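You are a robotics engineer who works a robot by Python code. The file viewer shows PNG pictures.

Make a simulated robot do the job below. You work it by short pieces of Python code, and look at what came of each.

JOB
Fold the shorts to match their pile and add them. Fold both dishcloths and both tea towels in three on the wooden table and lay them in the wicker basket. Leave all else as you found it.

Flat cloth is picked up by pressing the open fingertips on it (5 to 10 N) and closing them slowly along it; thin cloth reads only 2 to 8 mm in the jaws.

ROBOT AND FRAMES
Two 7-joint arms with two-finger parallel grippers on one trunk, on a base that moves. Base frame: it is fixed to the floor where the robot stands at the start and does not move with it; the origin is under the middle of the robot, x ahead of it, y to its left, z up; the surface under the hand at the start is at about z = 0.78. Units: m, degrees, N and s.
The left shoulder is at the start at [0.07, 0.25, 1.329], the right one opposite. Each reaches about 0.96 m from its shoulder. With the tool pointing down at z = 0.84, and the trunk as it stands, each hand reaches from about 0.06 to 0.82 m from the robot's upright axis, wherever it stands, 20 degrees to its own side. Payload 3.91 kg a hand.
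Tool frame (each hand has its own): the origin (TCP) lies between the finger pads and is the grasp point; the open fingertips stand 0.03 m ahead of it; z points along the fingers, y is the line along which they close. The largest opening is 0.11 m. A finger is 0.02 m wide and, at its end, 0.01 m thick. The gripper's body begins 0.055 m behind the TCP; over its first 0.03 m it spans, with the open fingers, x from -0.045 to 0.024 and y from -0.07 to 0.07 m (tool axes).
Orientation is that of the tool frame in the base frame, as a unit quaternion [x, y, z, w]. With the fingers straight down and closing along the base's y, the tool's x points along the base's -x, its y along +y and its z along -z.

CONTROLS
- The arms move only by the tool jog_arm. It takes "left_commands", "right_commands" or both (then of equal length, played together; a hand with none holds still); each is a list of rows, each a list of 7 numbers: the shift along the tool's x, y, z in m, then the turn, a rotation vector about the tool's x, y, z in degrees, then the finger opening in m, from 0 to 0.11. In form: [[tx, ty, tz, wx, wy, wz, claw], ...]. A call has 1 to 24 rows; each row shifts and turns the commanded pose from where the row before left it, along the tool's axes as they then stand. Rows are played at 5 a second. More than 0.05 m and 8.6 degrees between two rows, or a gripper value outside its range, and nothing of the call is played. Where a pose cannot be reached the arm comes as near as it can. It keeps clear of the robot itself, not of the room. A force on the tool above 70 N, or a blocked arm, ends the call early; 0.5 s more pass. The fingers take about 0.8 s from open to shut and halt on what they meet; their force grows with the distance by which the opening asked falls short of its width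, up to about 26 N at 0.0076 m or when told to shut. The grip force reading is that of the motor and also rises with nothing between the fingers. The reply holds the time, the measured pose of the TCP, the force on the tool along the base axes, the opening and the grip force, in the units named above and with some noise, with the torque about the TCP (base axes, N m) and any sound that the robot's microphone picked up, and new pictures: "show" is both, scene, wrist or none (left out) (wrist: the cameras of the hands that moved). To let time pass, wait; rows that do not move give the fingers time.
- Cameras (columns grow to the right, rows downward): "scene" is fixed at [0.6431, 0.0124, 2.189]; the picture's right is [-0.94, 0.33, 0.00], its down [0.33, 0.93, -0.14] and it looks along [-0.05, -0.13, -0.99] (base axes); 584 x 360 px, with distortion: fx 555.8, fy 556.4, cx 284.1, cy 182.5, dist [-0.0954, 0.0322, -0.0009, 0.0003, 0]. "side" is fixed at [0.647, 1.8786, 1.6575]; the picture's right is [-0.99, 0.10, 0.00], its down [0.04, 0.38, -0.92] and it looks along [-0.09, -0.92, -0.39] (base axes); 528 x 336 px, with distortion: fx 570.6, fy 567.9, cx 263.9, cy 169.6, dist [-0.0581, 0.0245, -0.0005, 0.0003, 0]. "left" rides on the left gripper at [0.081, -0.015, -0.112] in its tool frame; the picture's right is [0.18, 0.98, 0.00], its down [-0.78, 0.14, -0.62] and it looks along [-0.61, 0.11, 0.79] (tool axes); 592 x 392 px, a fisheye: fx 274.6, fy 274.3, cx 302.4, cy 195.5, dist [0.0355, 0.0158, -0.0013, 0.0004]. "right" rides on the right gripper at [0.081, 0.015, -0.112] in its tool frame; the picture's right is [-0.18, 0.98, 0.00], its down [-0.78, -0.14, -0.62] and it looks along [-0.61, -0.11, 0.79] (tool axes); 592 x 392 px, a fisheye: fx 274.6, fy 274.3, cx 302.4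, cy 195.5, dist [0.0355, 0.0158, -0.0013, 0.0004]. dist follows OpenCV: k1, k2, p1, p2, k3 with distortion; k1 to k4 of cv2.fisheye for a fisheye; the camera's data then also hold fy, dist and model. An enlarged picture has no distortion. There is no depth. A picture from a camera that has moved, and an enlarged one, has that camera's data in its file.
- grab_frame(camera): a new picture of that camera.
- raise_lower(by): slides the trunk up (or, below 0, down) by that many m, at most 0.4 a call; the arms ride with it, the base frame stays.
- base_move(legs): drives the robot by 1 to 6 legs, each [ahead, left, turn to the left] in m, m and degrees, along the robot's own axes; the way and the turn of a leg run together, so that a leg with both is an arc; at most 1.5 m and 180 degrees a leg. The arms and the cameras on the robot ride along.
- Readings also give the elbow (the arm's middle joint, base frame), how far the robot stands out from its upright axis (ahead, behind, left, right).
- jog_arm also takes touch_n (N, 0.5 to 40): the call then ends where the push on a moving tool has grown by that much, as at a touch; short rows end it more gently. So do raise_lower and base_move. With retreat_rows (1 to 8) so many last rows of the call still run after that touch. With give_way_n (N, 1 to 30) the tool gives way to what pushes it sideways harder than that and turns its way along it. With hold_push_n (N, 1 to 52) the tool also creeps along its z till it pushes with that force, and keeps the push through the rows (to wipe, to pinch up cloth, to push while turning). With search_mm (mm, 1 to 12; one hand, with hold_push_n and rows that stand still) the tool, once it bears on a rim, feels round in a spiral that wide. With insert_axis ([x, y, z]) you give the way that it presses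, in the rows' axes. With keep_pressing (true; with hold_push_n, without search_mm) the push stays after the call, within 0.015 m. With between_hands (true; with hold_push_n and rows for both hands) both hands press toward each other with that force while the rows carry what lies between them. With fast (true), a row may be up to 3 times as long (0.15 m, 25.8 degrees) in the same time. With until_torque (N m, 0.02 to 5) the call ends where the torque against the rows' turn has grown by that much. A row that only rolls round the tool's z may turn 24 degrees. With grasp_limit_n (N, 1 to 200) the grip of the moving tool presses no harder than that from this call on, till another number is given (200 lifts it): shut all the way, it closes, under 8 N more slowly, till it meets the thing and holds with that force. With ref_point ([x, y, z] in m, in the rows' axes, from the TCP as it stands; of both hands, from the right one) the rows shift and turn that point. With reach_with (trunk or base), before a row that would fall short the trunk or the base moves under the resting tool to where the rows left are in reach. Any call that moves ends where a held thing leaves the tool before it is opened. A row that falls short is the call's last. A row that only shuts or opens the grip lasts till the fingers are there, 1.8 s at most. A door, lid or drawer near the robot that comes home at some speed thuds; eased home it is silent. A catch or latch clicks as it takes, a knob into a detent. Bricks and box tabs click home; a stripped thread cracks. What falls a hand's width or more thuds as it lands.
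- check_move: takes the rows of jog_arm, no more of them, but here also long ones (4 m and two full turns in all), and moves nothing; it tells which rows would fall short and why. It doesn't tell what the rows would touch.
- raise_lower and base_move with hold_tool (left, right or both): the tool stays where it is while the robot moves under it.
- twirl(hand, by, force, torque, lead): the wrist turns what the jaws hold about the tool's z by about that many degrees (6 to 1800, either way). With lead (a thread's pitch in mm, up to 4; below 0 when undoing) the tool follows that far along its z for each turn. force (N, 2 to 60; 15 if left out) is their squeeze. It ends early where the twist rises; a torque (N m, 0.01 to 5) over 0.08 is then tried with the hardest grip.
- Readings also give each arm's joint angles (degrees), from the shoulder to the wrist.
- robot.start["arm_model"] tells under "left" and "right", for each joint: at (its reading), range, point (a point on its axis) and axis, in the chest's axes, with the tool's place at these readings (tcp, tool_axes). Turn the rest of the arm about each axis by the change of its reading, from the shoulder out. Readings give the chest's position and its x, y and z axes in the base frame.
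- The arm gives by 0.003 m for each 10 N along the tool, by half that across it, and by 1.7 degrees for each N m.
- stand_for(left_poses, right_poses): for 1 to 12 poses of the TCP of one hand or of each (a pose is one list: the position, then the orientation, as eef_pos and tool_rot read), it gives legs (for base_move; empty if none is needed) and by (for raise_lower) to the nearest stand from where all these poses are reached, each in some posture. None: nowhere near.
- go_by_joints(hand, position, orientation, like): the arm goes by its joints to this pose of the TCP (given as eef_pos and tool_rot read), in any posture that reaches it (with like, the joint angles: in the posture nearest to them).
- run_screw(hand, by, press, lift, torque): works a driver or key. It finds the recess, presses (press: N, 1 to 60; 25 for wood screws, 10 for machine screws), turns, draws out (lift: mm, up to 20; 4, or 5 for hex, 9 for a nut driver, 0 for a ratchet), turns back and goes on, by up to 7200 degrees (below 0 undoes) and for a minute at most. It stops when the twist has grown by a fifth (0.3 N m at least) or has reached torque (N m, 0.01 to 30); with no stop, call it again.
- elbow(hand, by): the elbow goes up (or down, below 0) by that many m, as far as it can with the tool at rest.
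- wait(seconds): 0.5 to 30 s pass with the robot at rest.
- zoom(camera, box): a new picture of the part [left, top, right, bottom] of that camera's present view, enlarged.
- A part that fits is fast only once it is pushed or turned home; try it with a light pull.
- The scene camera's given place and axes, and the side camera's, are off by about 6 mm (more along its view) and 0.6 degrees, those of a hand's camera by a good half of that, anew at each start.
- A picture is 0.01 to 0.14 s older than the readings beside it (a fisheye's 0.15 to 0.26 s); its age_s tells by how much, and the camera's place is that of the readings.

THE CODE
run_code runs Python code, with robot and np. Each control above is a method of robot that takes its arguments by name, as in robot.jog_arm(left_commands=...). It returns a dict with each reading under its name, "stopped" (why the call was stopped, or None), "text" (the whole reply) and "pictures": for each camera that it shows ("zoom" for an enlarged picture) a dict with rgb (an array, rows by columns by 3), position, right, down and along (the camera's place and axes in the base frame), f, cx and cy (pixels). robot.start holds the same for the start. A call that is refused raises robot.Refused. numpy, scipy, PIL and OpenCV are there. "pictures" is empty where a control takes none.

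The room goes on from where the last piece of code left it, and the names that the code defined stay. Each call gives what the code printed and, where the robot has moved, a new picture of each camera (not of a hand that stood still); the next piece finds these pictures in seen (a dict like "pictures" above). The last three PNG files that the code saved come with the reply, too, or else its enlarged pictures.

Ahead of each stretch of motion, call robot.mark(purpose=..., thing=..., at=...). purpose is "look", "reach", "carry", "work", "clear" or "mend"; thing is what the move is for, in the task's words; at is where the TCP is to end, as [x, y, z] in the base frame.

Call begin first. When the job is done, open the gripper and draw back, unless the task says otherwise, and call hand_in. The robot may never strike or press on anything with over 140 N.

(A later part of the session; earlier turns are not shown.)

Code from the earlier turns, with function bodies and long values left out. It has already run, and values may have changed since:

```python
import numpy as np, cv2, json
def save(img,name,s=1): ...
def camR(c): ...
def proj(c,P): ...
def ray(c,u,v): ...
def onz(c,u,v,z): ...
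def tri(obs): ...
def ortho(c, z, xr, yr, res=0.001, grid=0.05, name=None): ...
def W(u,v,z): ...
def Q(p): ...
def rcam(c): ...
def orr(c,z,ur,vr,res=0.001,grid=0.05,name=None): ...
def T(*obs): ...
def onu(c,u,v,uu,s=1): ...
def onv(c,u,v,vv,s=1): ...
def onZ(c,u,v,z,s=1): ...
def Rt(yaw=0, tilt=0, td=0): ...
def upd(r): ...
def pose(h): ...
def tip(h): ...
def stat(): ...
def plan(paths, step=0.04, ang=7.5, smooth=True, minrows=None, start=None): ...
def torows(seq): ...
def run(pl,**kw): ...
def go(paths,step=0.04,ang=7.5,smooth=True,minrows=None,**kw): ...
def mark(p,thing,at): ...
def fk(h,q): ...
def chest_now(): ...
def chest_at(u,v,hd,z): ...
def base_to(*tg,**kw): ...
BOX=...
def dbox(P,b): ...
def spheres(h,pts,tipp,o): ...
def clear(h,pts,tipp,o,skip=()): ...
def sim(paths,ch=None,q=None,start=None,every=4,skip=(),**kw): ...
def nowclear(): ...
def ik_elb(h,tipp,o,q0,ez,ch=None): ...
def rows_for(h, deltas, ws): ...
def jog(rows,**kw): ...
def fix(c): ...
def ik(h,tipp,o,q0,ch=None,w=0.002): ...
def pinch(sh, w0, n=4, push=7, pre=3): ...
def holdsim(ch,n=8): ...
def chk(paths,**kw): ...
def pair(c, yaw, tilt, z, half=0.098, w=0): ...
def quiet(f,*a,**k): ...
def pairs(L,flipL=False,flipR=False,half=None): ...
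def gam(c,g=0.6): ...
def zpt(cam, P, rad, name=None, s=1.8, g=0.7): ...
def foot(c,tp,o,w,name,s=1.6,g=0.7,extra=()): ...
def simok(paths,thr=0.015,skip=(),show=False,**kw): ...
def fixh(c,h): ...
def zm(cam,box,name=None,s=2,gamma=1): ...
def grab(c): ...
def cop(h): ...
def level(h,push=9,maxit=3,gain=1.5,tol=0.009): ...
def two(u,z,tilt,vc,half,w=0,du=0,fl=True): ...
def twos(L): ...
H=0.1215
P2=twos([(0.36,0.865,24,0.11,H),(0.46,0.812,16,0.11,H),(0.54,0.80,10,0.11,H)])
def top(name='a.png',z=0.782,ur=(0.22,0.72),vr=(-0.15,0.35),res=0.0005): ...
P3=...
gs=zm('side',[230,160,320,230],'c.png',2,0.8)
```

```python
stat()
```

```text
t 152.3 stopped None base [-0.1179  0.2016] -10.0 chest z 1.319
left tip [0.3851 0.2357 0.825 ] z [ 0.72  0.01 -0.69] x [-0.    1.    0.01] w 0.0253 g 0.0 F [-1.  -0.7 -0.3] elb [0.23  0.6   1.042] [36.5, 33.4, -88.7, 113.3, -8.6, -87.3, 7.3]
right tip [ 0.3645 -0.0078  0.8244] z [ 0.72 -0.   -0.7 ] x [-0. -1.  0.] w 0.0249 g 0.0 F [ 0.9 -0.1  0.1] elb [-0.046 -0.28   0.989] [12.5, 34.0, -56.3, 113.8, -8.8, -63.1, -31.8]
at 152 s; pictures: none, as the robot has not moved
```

```python
zs=top('a.png',z=0.782,ur=(0.22,0.62),vr=(-0.12,0.35))
c=grab('side'); save(c['rgb'],'b.png',2)
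c=grab('scene'); save(c['rgb'],'c.png',2)
print(BOX)
```

```text
{'shelf': ((0.62, 0.93), (0.322, 1.14), (1.1, 1.122)), 'baskets': ((0.62, 0.9), (0.335, 1.12), (1.12, 1.195)), 'upshelf': ((0.615, 0.93), (0.315, 1.14), (1.52, 1.56)), 'wall': ((0.905, 1.2), (-1, 2), (0, 3)), 'swall': ((-1, 1), (-0.8, -0.465), (0, 3)), 'table': ((0.31, 0.92), (-0.465, 0.312), (0.74, 0.78)), 'cab': ((0.54, 0.92), (0.327, 1.2), (0, 0.78)), 'handles': ((0.495, 0.55), (0.4, 1.1), (0.1, 0.73)), 'rail': ((0.808, 0.832), (-0.44, 0.29), (1.395, 1.42)), 'bracket': ((0.81, 0.92), (0.27, 0.3), (1.39, 1.42)), 'towels': ((0.785, 0.85), (-0.39, 0.25), (1.18, 1.42)), 'gtable': ((0.3, 0.92), (1.13, 2.0), (0.72, 0.79))}
at 152 s; pictures: a.png, b.png, c.png
```

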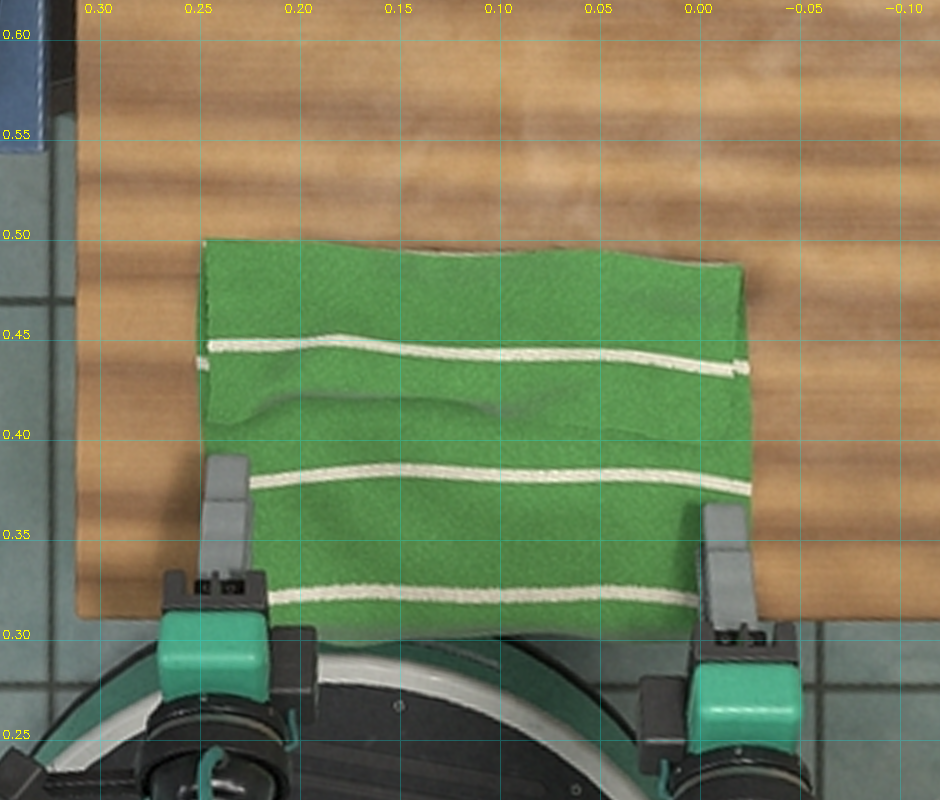

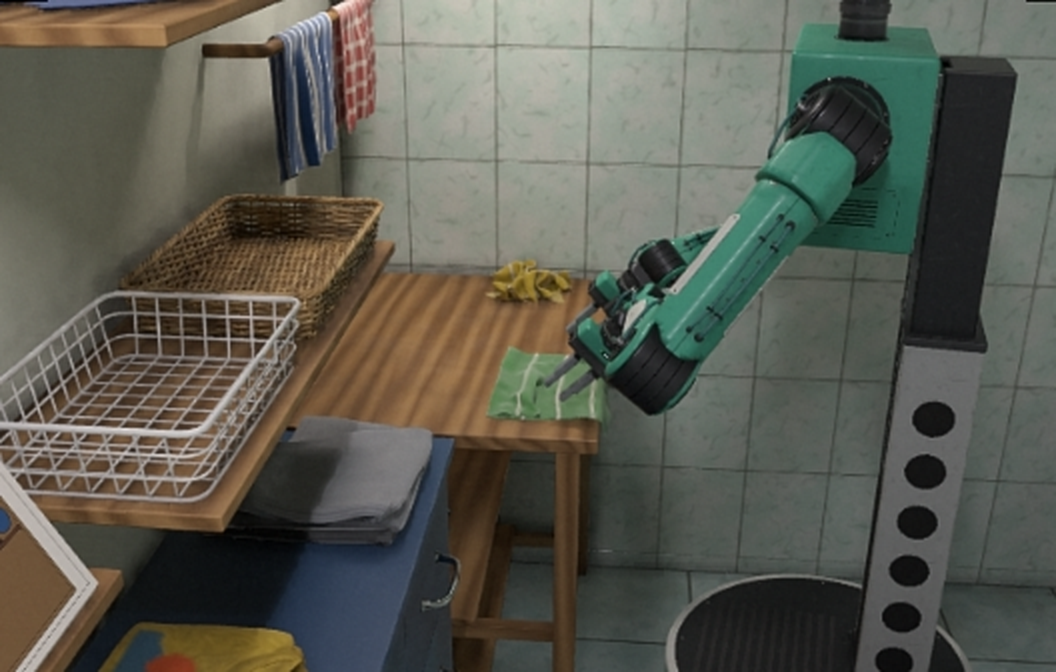

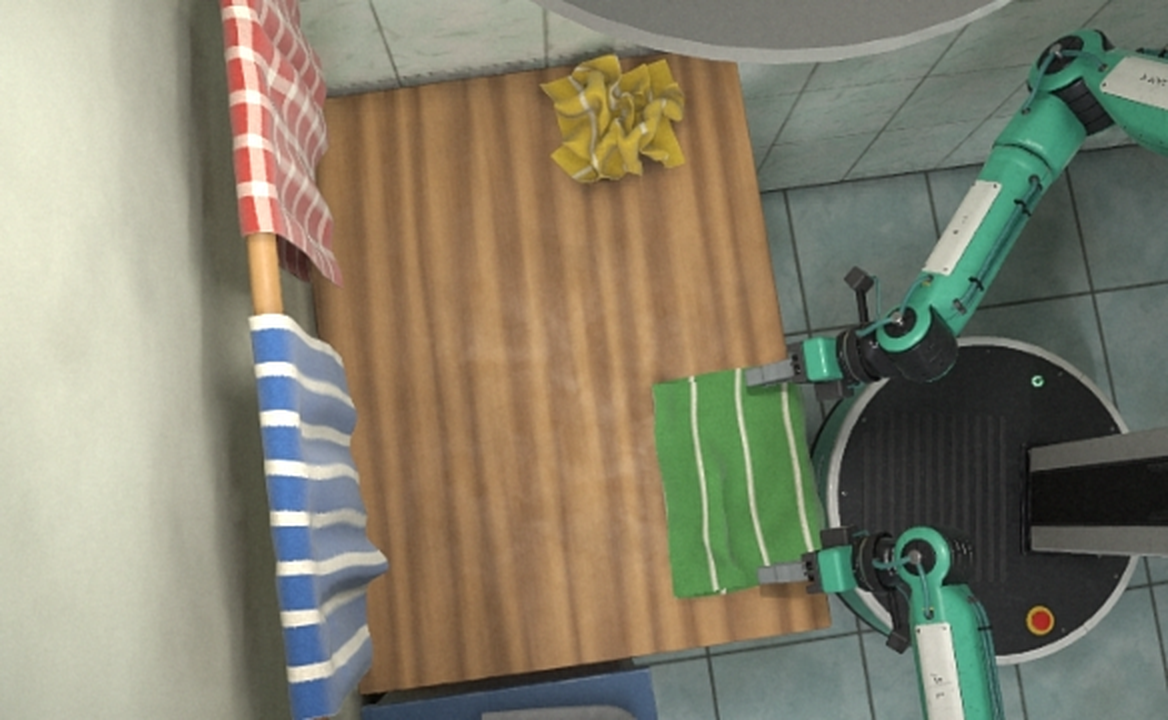

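```python
cs=zpt('side',(0.31,0.22,0.77),0.09,'a.png',s=1.8,g=0.7)
cl=grab('left'); cr=grab('right')
save(255*(cl['rgb']/255.)**0.7,'b.png',1.8); save(255*(cr['rgb']/255.)**0.7,'c.png',1.8)
```

```text
at 152 s; pictures: a.png, b.png, c.png
```

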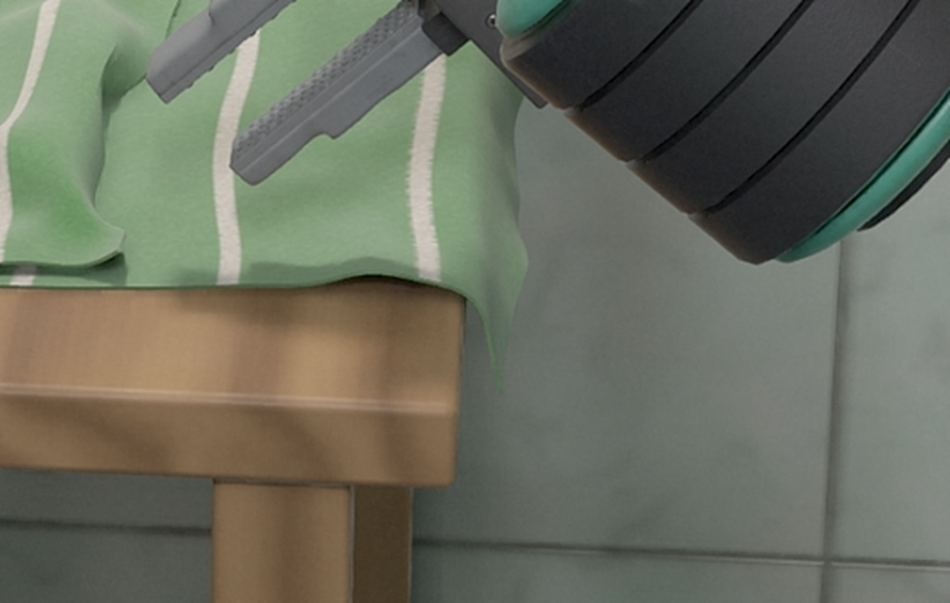

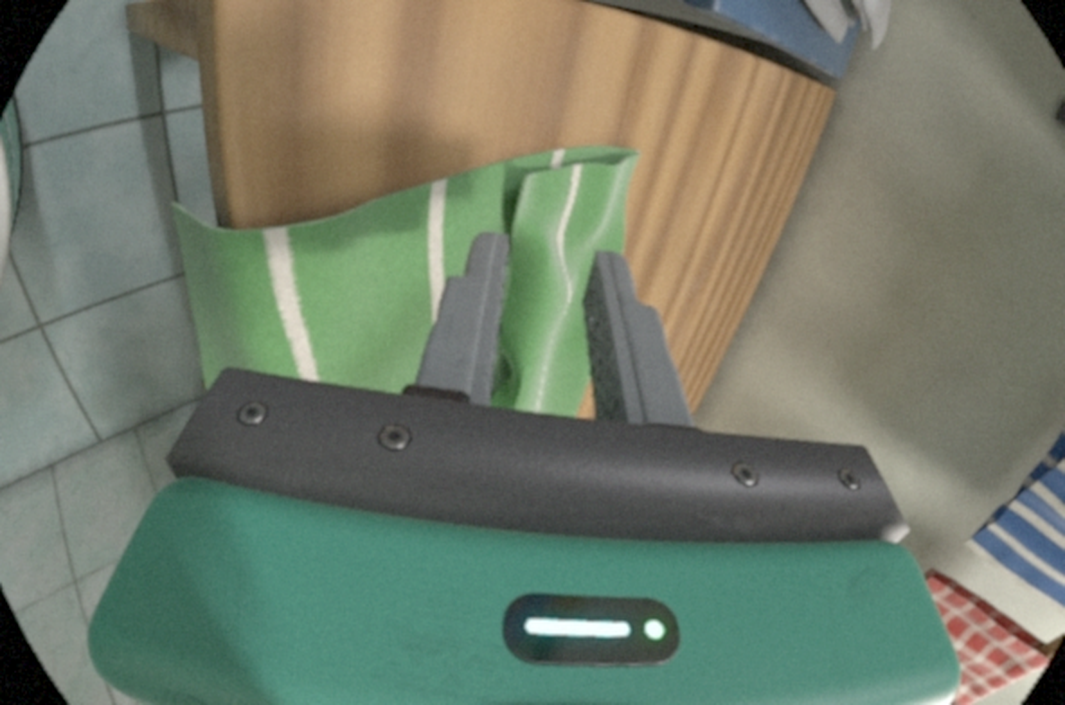

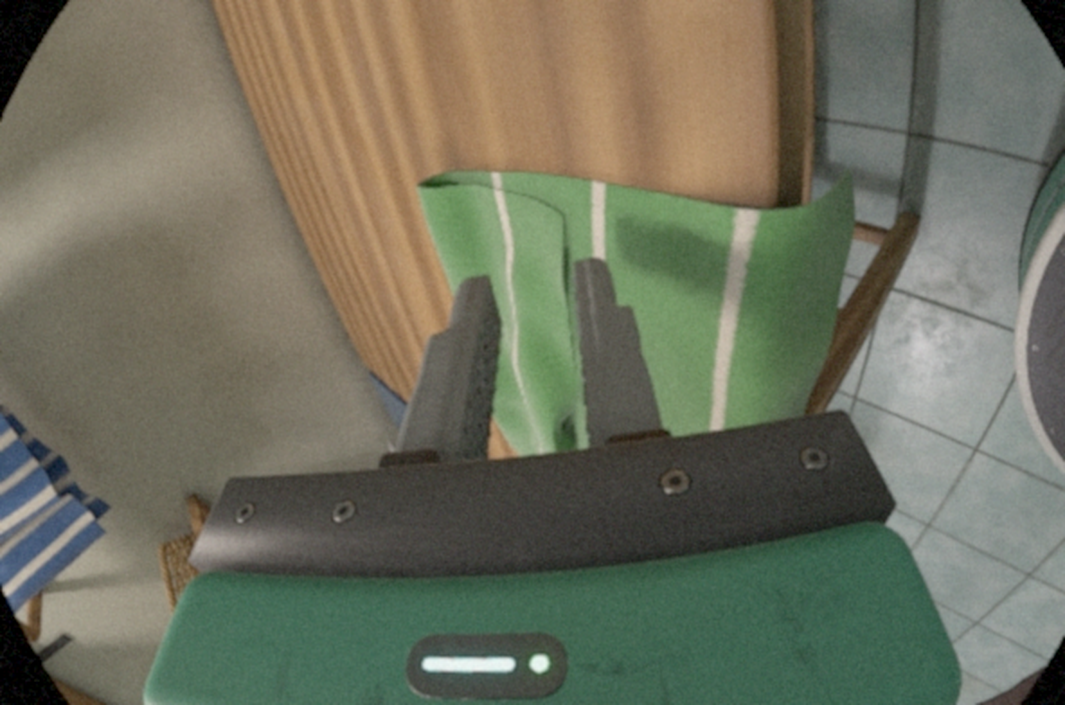

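```python
print(T((cl,175,203,1.8),(cs,500,392,1.8)))
print(onv(cl,175,203,0.25,1.8), onv(cr,852,172,-0.026,1.8))
print('edge', onZ(cl,228,150,0.779,1.8), onZ(cr,778,150,0.779,1.8), onu(cr,810,150,0.311,1.8))
for tilt in (75,90,100):
    P=twos([(0.29,0.80,60,0.112,0.123,0.05),(0.28,0.765,tilt,0.112,0.123,0.05),(0.305,0.765,tilt,0.112,0.123,0.05)])
    print('tilt',tilt); simok(P,show=True,skip=('table',))
```

```text
(array([0.2946, 0.2547, 0.7585]), array([0.0081, 0.0081]))
[0.2881 0.25   0.7432] [ 0.2984 -0.026   0.7135]
edge [0.3002 0.2738 0.779 ] [ 0.3045 -0.0498  0.779 ] [ 0.311  -0.0368  0.7304]
tilt 75
l 0 [0.39 0.24 0.83] e0.000 elb [0.23 0.6  1.04] [ 37  33 -89 113  -8 -87   7] (0.238, 'cab', 'body')
l 3 [0.29 0.24 0.8 ] e0.000 elb [0.18 0.58 1.  ] [  27   30 -100  111  -35  -97   17] (0.322, 'cab', 'body')
l 6 [0.3  0.24 0.76] e0.000 elb [0.17 0.56 0.98] [  25   25 -103   96  -50  -97   26] (0.312, 'handles', 'body')
left worst (0.238, 'cab', 'body', 0)
r 0 [ 0.36 -0.01  0.82] e0.000 elb [-0.04 -0.28  0.99] [ 13  34 -56 113  -9 -63 -32] (0.12, 'swall', 'elbow')
r 3 [ 0.29 -0.01  0.8 ] e0.000 elb [-0.14 -0.28  0.99] [ -3  37 -56 114 -42 -50 -13] (0.118, 'swall', 'elbow')
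r 6 [ 0.3  -0.01  0.76] e0.000 elb [-0.14 -0.26  0.97] [ -3  33 -58  99 -75 -46  15] (0.142, 'swall', 'elbow')
right worst (0.113, 'swall', 'elbow', 2)

tilt 90
l 0 [0.39 0.24 0.83] e0.000 elb [0.23 0.6  1.04] [ 37  33 -89 113  -8 -87   7] (0.238, 'cab', 'body')
l 3 [0.29 0.24 0.8 ] e0.000 elb [0.18 0.58 1.  ] [  27   30 -100  111  -35  -97   17] (0.322, 'cab', 'body')
l 6 [0.28 0.24 0.77] e0.000 elb [0.16 0.55 0.97] [  23   23 -106   92  -58 -102   28] (0.335, 'handles', 'body')
l 8 [0.31 0.24 0.76] e0.000 elb [0.15 0.54 0.97] [  23   22 -105   85  -63 -102   31] (0.31, 'handles', 'body')
left worst (0.238, 'cab', 'body', 0)
r 0 [ 0.36 -0.01  0.82] e0.000 elb [-0.04 -0.28  0.99] [ 13  34 -56 113  -9 -63 -32] (0.12, 'swall', 'elbow')
r 3 [ 0.29 -0.01  0.8 ] e0.000 elb [-0.14 -0.28  0.99] [ -3  37 -56 114 -42 -50 -13] (0.118, 'swall', 'elbow')
r 6 [ 0.28 -0.01  0.77] e0.000 elb [-0.15 -0.26  0.98] [ -4  34 -62  96 -89 -52  27] (0.14, 'swall', 'elbow')
r 8 [ 0.31 -0.01  0.76] e0.000 elb [-0.12 -0.25  0.97] [  0  31 -64  87 -98 -56  37] (0.153, 'swall', 'elbow')
right worst (0.114, 'swall', 'elbow', 2)

tilt 100
l 0 [0.39 0.24 0.83] e0.000 elb [0.23 0.6  1.04] [ 37  33 -89 113  -8 -87   7] (0.238, 'cab', 'body')
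l 3 [0.29 0.24 0.8 ] e0.000 elb [0.18 0.58 1.  ] [  27   30 -100  111  -35  -97   17] (0.322, 'cab', 'body')
l 6 [0.28 0.24 0.78] e0.000 elb [0.16 0.56 0.98] [  24   24 -105   96  -56 -102   26] (0.335, 'handles', 'body')
l 9 [0.28 0.24 0.76] e0.000 elb [0.13 0.52 0.95] [  20   18 -106   77  -72 -108   34] (0.321, 'handles', 'body')
l 10 [0.3  0.24 0.76] e0.000 elb [0.14 0.52 0.96] [  21   19 -104   76  -72 -105   34] (0.299, 'handles', 'body')
left worst (0.238, 'cab', 'body', 0)
r 0 [ 0.36 -0.01  0.82] e0.000 elb [-0.04 -0.28  0.99] [ 13  34 -56 113  -9 -63 -32] (0.12, 'swall', 'elbow')
r 3 [ 0.29 -0.01  0.8 ] e0.000 elb [-0.14 -0.28  0.99] [ -3  37 -56 114 -42 -50 -13] (0.118, 'swall', 'elbow')
r 6 [ 0.28 -0.01  0.78] e0.000 elb [-0.15 -0.26  0.98] [ -6  34 -59  99 -84 -49  22] (0.138, 'swall', 'elbow')
r 9 [ 0.28 -0.01  0.76] e0.000 elb [-0.12 -0.23  0.96] [   0   29  -67   80 -110  -67   46] (0.165, 'swall', 'elbow')
r 10 [ 0.3  -0.01  0.76] e0.000 elb [-0.1  -0.23  0.96] [   2   28  -67   79 -109  -65   47] (0.17, 'swall', 'elbow')
right worst (0.114, 'swall', 'elbow', 2)
at 152 s; pictures: scene, side
```

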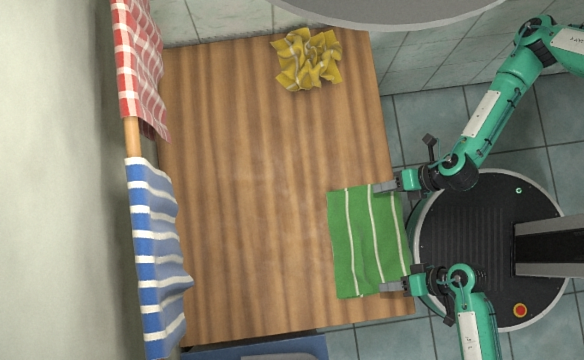

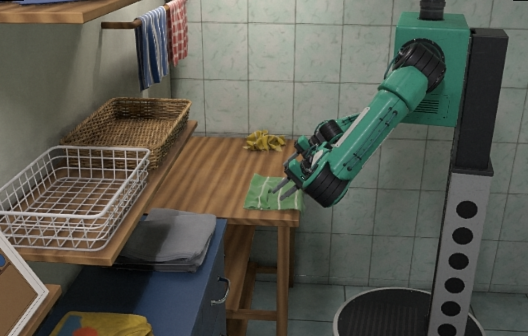

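```python
P=twos([(0.30,0.818,66,0.112,0.123,0.04),(0.268,0.79,88,0.112,0.124,0.06),(0.268,0.762,100,0.112,0.124,0.06)])
if simok(P,skip=('table',)):
    mark('reach','green dishcloth',(0.24,0.236,0.757)); go(P); stat()
cl=grab('left'); cr=grab('right')
save(255*(cl['rgb']/255.)**0.7,'b.png',1.8); save(255*(cr['rgb']/255.)**0.7,'c.png',1.8)
cs=zpt('side',(0.29,0.22,0.77),0.09,'a.png',s=1.8,g=0.7)
```

```text
left worst (0.238, 'cab', 'body', 0) | right worst (0.116, 'swall', 'elbow', 1)
t 154.4 stopped None base [-0.1179  0.2016] -10.0 chest z 1.319
left tip [0.2679 0.2352 0.7624] z [ 0.98 -0.    0.18] x [ 0.  1. -0.] w 0.0603 g 0.0 F [-1.2 -0.4 -0.3] elb [0.085 0.533 0.943] [11.3, 19.4, -94.2, 76.5, -82.8, -101.6, 32.2]
right tip [ 0.268  -0.0126  0.7616] z [0.98 0.   0.18] x [ 0. -1. -0.] w 0.0598 g 0.1 F [1.3 0.3 0.6] elb [-0.146 -0.221  0.957] [-5.3, 27.6, -60.3, 80.2, -116.0, -64.5, 48.9]
at 154 s; pictures: scene, right, left, side, b.png, c.png, a.png
```

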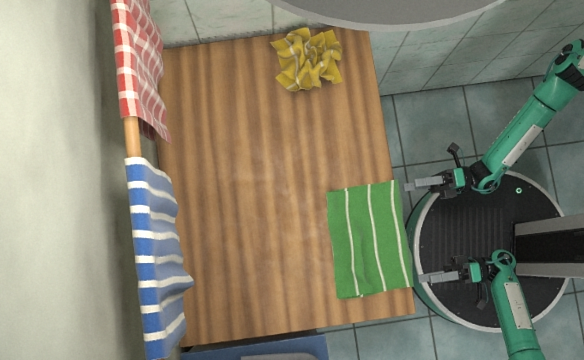

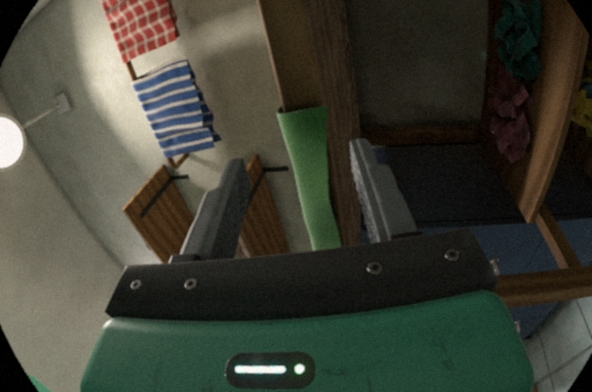

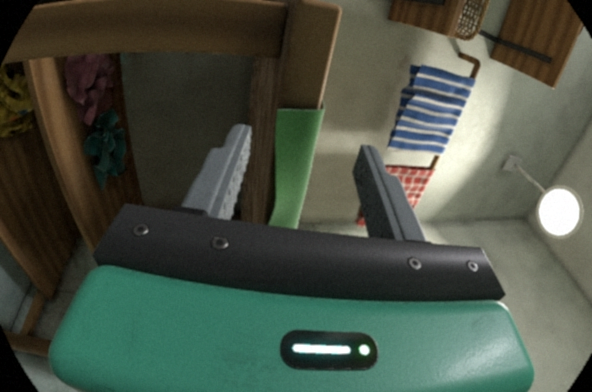

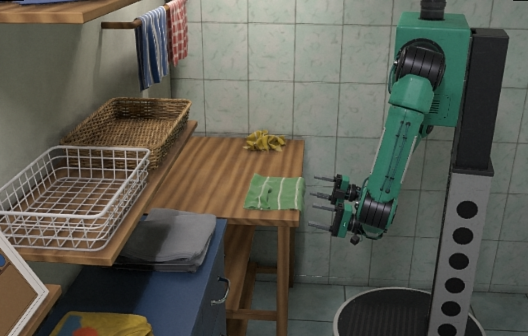

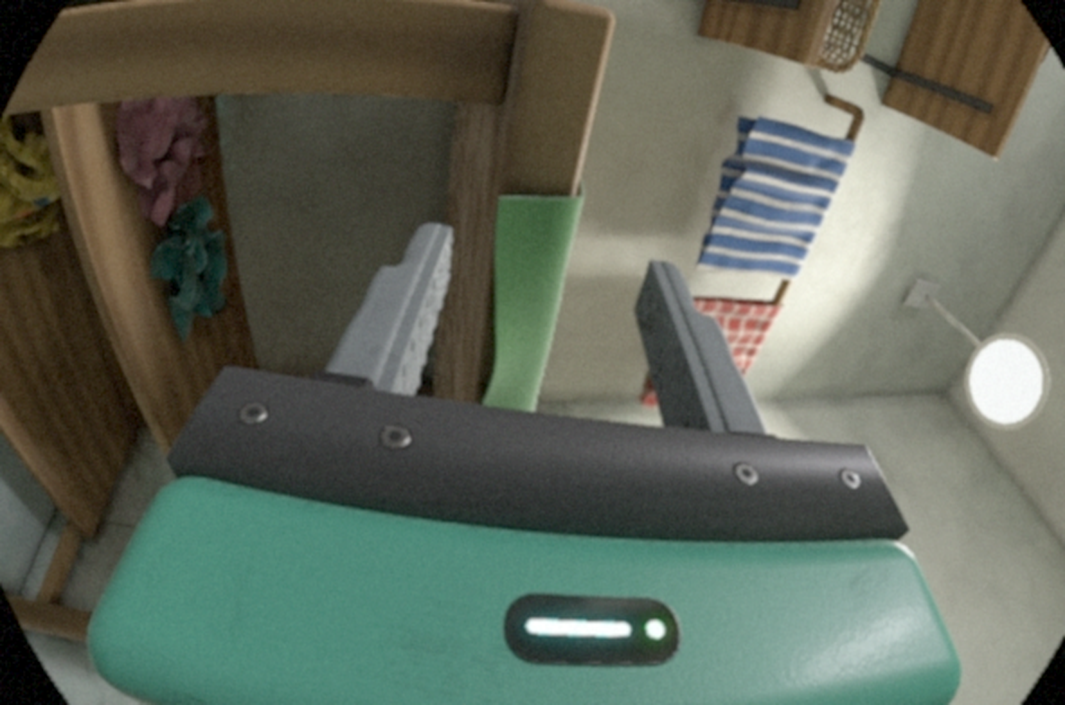

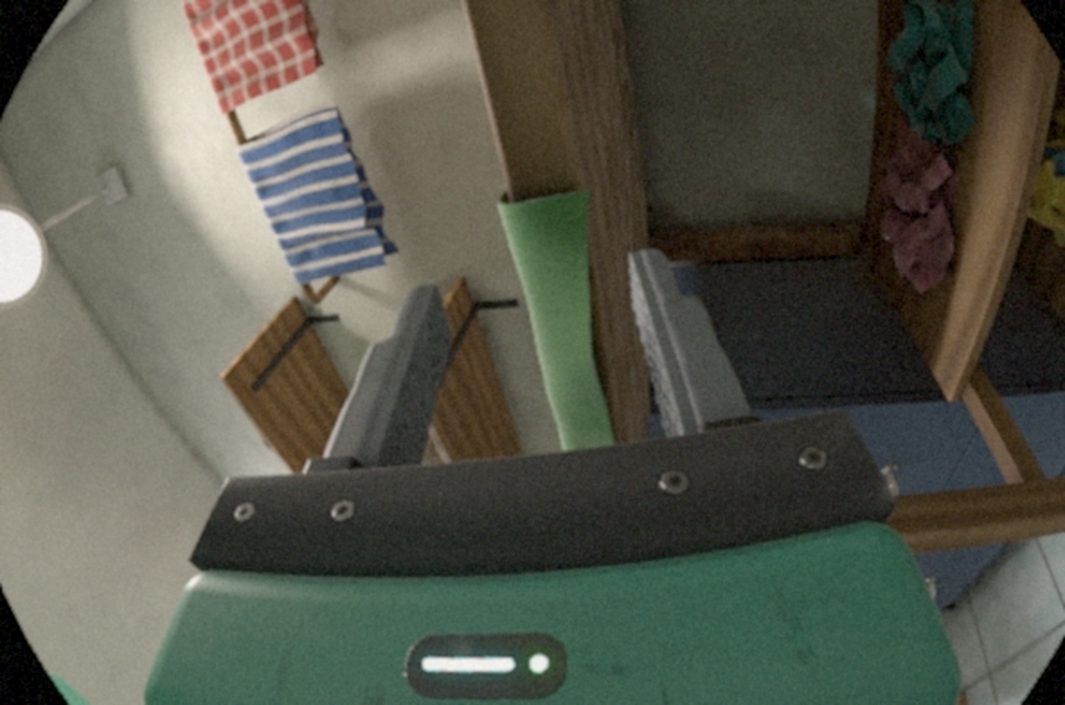

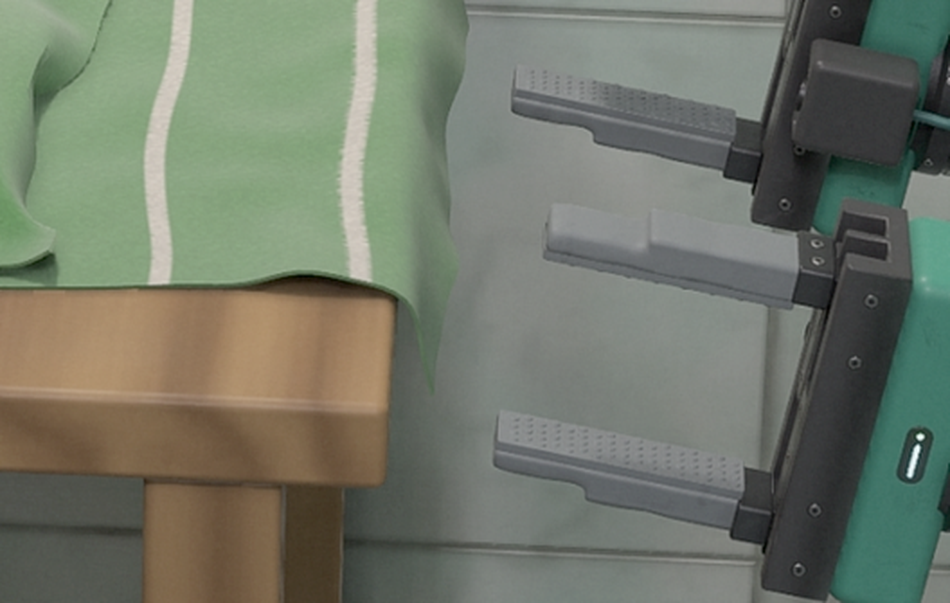

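```python
print(onu(cl,498,197,0.293,1.8), onu(cr,590,192,0.293,1.8))
print('table top edge',onu(cl,577,190,0.304,1.8), onu(cr,508,190,0.304,1.8),'corner',onu(cl,610,12,0.304,1.8))
print('bottom edge',onu(cl,508,100,0.304,1.8), onu(cr,570,100,0.304,1.8))
zs=top('a.png',z=0.76,ur=(0.18,0.42),vr=(-0.08,0.33),res=0.0004)
```

```text
[0.293  0.2488 0.7461] [ 0.293  -0.037   0.7443]
table top edge [0.304  0.251  0.7775] [ 0.304  -0.0373  0.7763] corner [0.304  0.3183 0.7747]
bottom edge [0.304  0.2816 0.7458] [ 0.304  -0.0674  0.7477]
at 154 s; pictures: a.png
```

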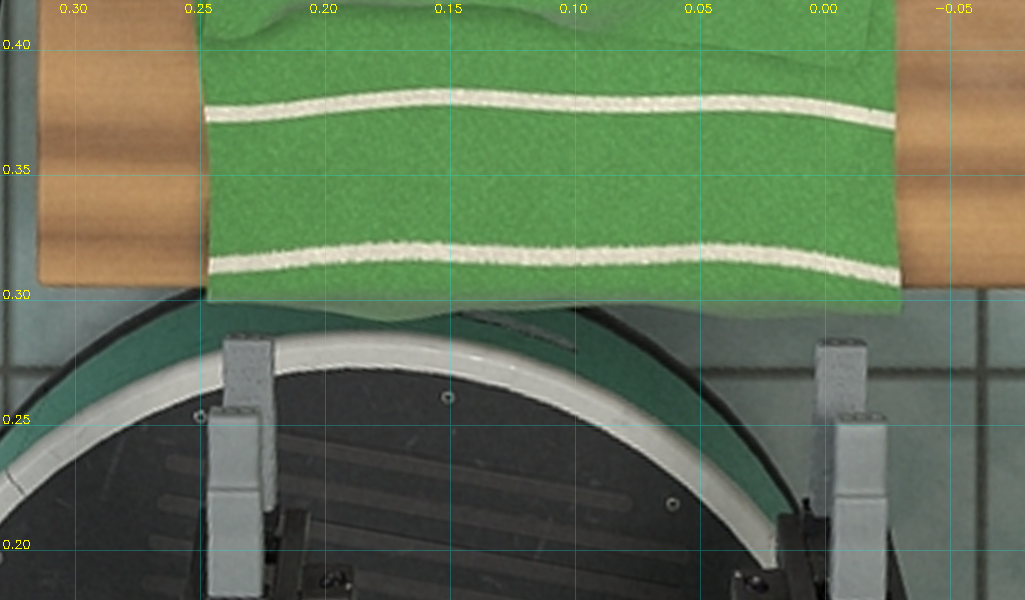

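```python
def lowtip(u,z,tilt,w):
    # centre of the jaws from the place of the lower finger's inner tip edge
    t=np.radians(tilt); return u+np.cos(t)*w/2, z+np.sin(t)*w/2
vc,hf=0.1085,0.1275
L=[(*lowtip(u,z,100,0.06),100,vc,hf,0.06) for u,z in [(0.300,0.735),(0.3005,0.747),(0.295,0.754),(0.292,0.763)]]
P=twos(L)
mark('reach','green dishcloth',(0.257,0.236,0.787)); go(P,step=[0.02,0.007,0.006,0.006]); stat()
cs=zpt('side',(0.29,0.22,0.77),0.07,'a.png',s=1.8,g=0.7)
cl=grab('left'); cr=grab('right')
save(255*(cl['rgb']/255.)**0.7,'b.png',1.8); save(255*(cr['rgb']/255.)**0.7,'c.png',1.8)
```

```text
t 156.3 stopped None base [-0.1179  0.2016] -10.0 chest z 1.319
left tip [0.2865 0.2365 0.7926] z [ 0.99 -0.    0.17] x [ 0.  1. -0.] w 0.0603 g 0.0 F [-1.3 -0.7 -0.6] elb [0.098 0.551 0.951] [12.9, 22.2, -93.0, 83.4, -82.4, -100.0, 27.9]
right tip [ 0.2868 -0.0189  0.7925] z [ 0.98 -0.    0.17] x [-0. -1. -0.] w 0.0598 g 0.0 F [1.4 0.4 0.3] elb [-0.146 -0.236  0.964] [-5.1, 29.8, -58.5, 86.5, -113.0, -60.6, 45.1]
at 156 s; pictures: scene, right, left, side, a.png, b.png, c.png
```

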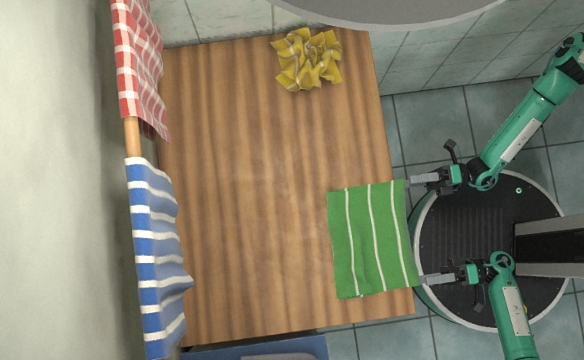

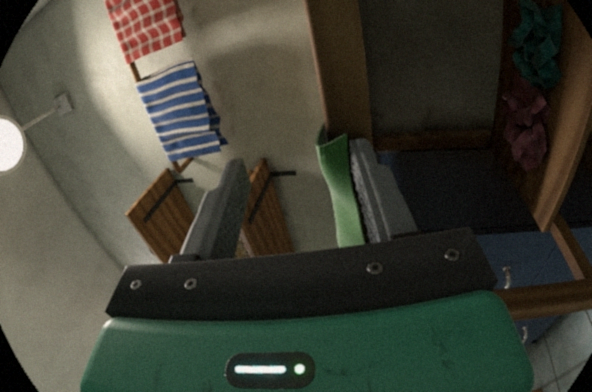

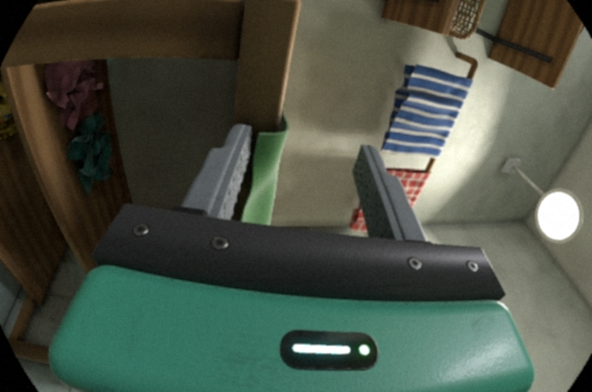

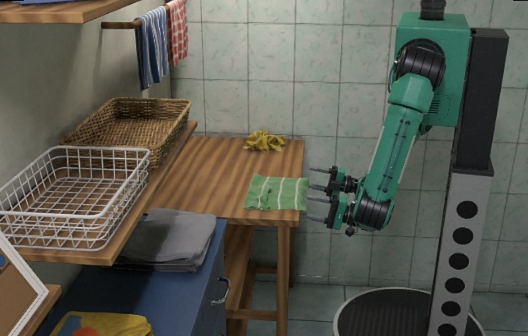

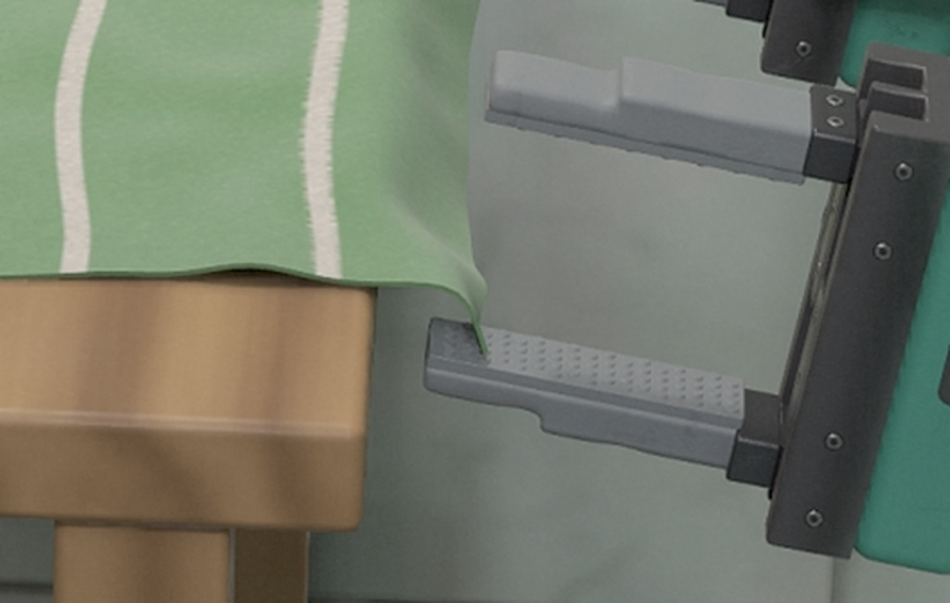

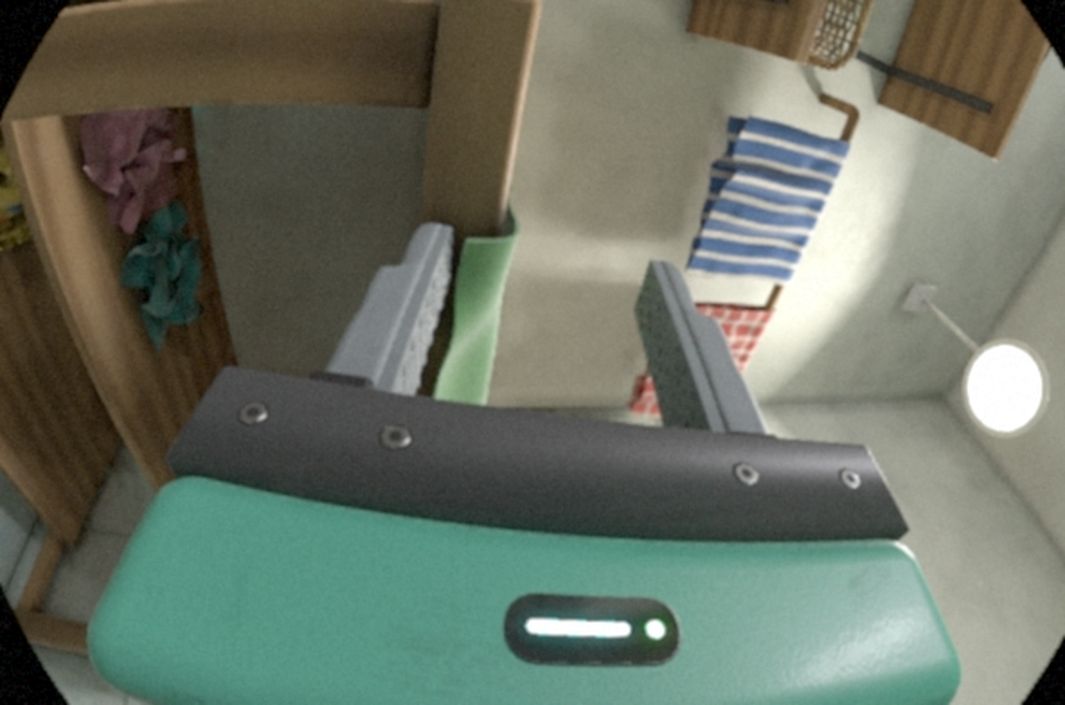

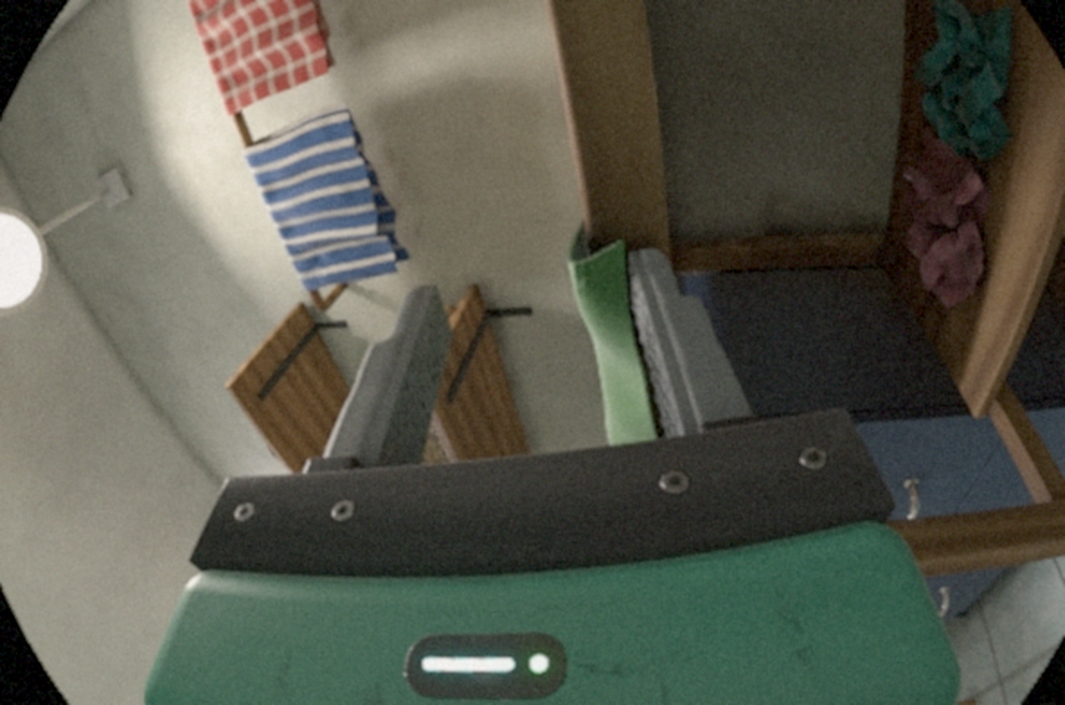

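```python
L=[(*lowtip(u,z,t,w),t,vc,hf,w) for u,z,t,w in [(0.286,0.770,100,0.055),(0.284,0.778,98,0.04),(0.287,0.783,95,0.02)]]
P=twos(L)
mark('reach','green dishcloth',(0.257,0.236,0.785)); go(P,step=[0.006,0.006,0.006],minrows=[2,2,2]); stat()
cs=zpt('side',(0.29,0.22,0.78),0.07,'a.png',s=1.8,g=0.7)
cl=grab('left'); cr=grab('right')
save(255*(cl['rgb']/255.)**0.7,'b.png',1.8); save(255*(cr['rgb']/255.)**0.7,'c.png',1.8)
```

```text
t 158.0 stopped None base [-0.1179  0.2016] -10.0 chest z 1.3189
left tip [0.287  0.2359 0.7923] z [1.   0.   0.09] x [-0.  1.  0.] w 0.0203 g 0.1 F [-1.  -0.7 -0.4] elb [0.092 0.56  0.952] [11.8, 23.4, -91.0, 87.1, -79.9, -97.0, 25.4]
right tip [ 0.2856 -0.0185  0.7931] z [ 1.   -0.    0.09] x [-0. -1.  0.] w 0.0199 g 0.1 F [0.9 0.1 0.8] elb [-0.157 -0.241  0.969] [-6.8, 31.0, -56.9, 90.9, -108.1, -55.7, 40.0]
at 158 s; pictures: scene, right, left, side, a.png, b.png, c.png
```

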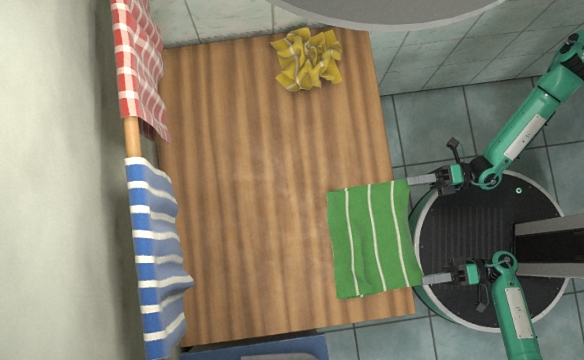

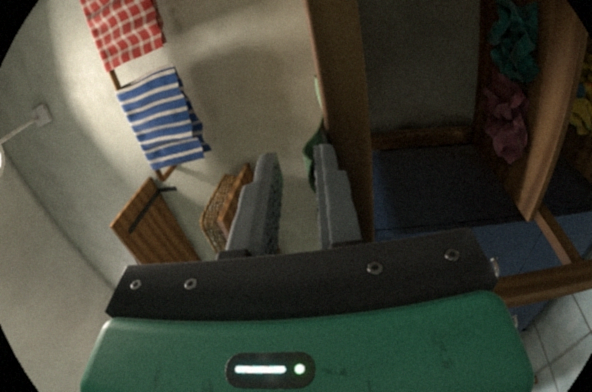

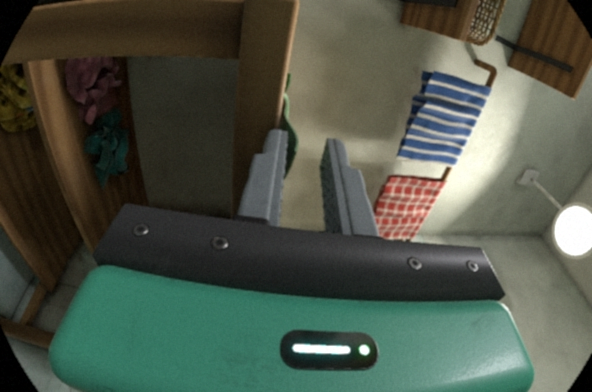

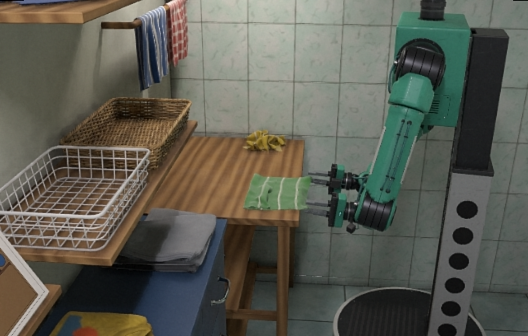

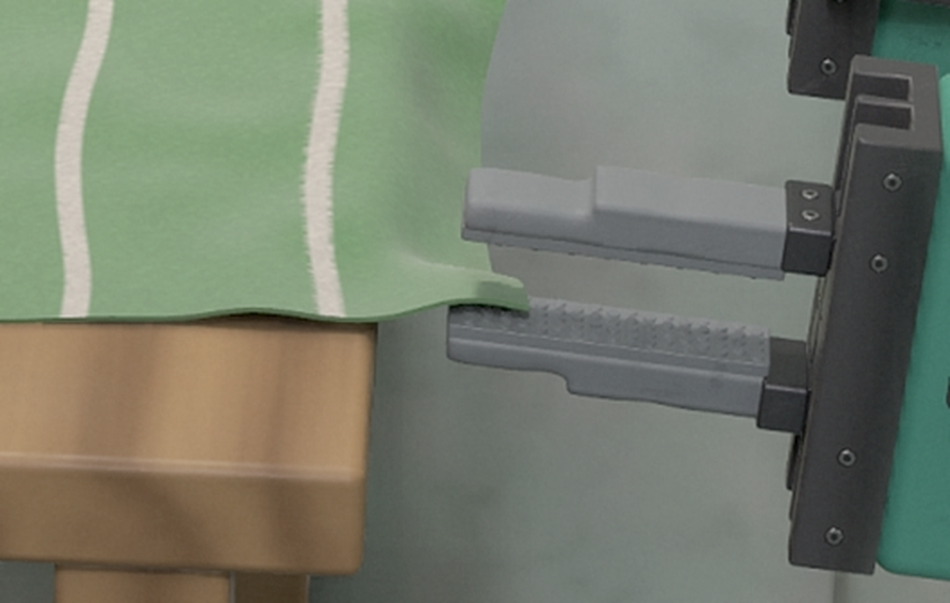

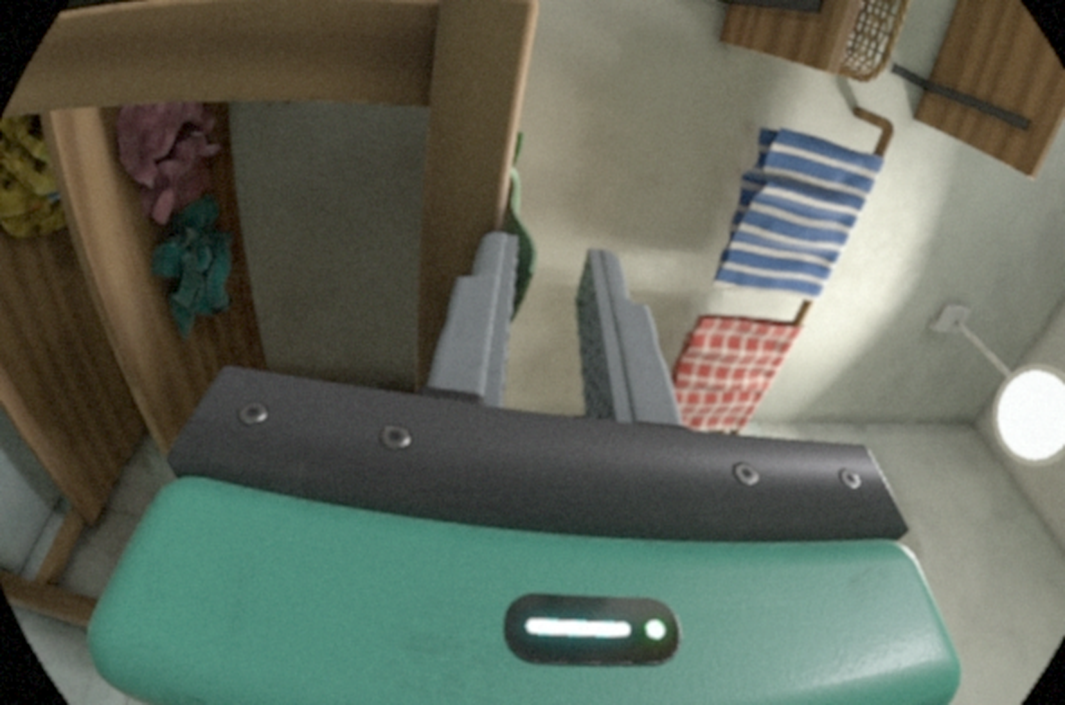

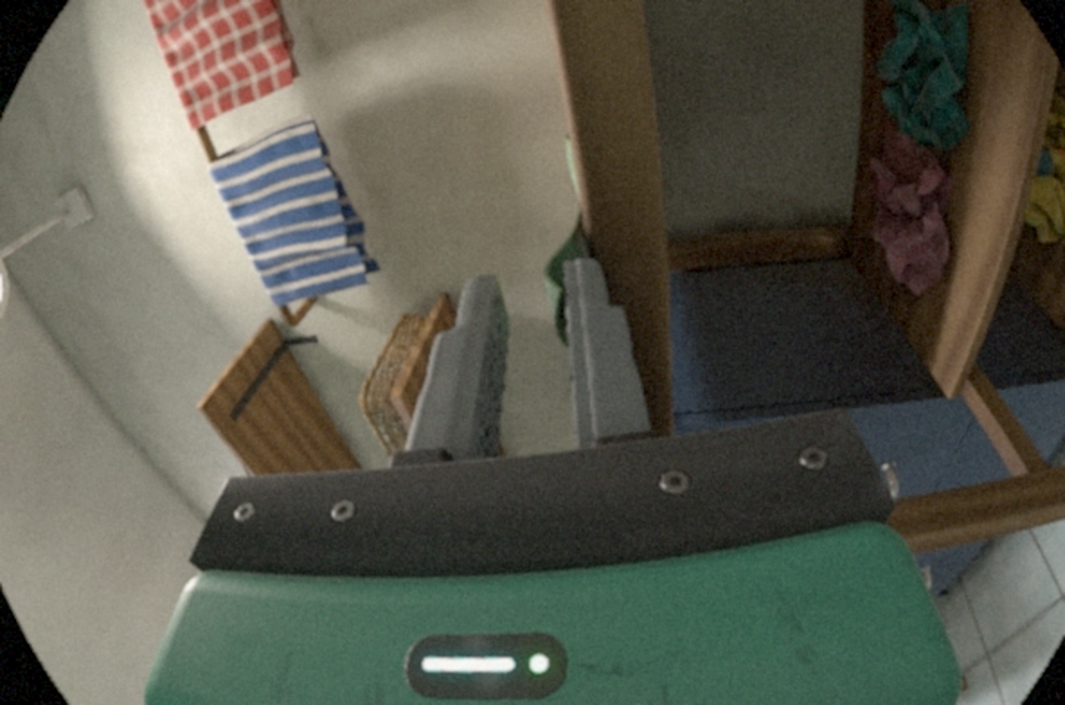

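```python
L=[(0.288,0.786,95,vc,hf,0.0),(0.288,0.786,95,vc,hf,0.0)]
go(twos(L),minrows=[2,2]); stat()
zs=top('a.png',z=0.782,ur=(0.2,0.55),vr=(-0.08,0.33),res=0.0004)
```

```text
t 158.8 stopped None base [-0.1179  0.2016] -10.0 chest z 1.3189
left tip [0.2873 0.2356 0.7862] z [1.   0.   0.09] x [-0.  1.  0.] w 0.002 g 26.1 F [-1.  -0.8 -0.4] elb [0.091 0.557 0.951] [11.6, 23.0, -90.9, 85.8, -79.9, -96.8, 26.3]
right tip [ 0.2881 -0.0196  0.7856] z [ 1.   -0.    0.08] x [-0. -1.  0.] w 0.002 g 26.2 F [1.1 0.  0.9] elb [-0.154 -0.24   0.967] [-6.4, 30.6, -57.0, 89.6, -108.0, -55.5, 40.8]
at 159 s; pictures: scene, right, left, side, a.png
```

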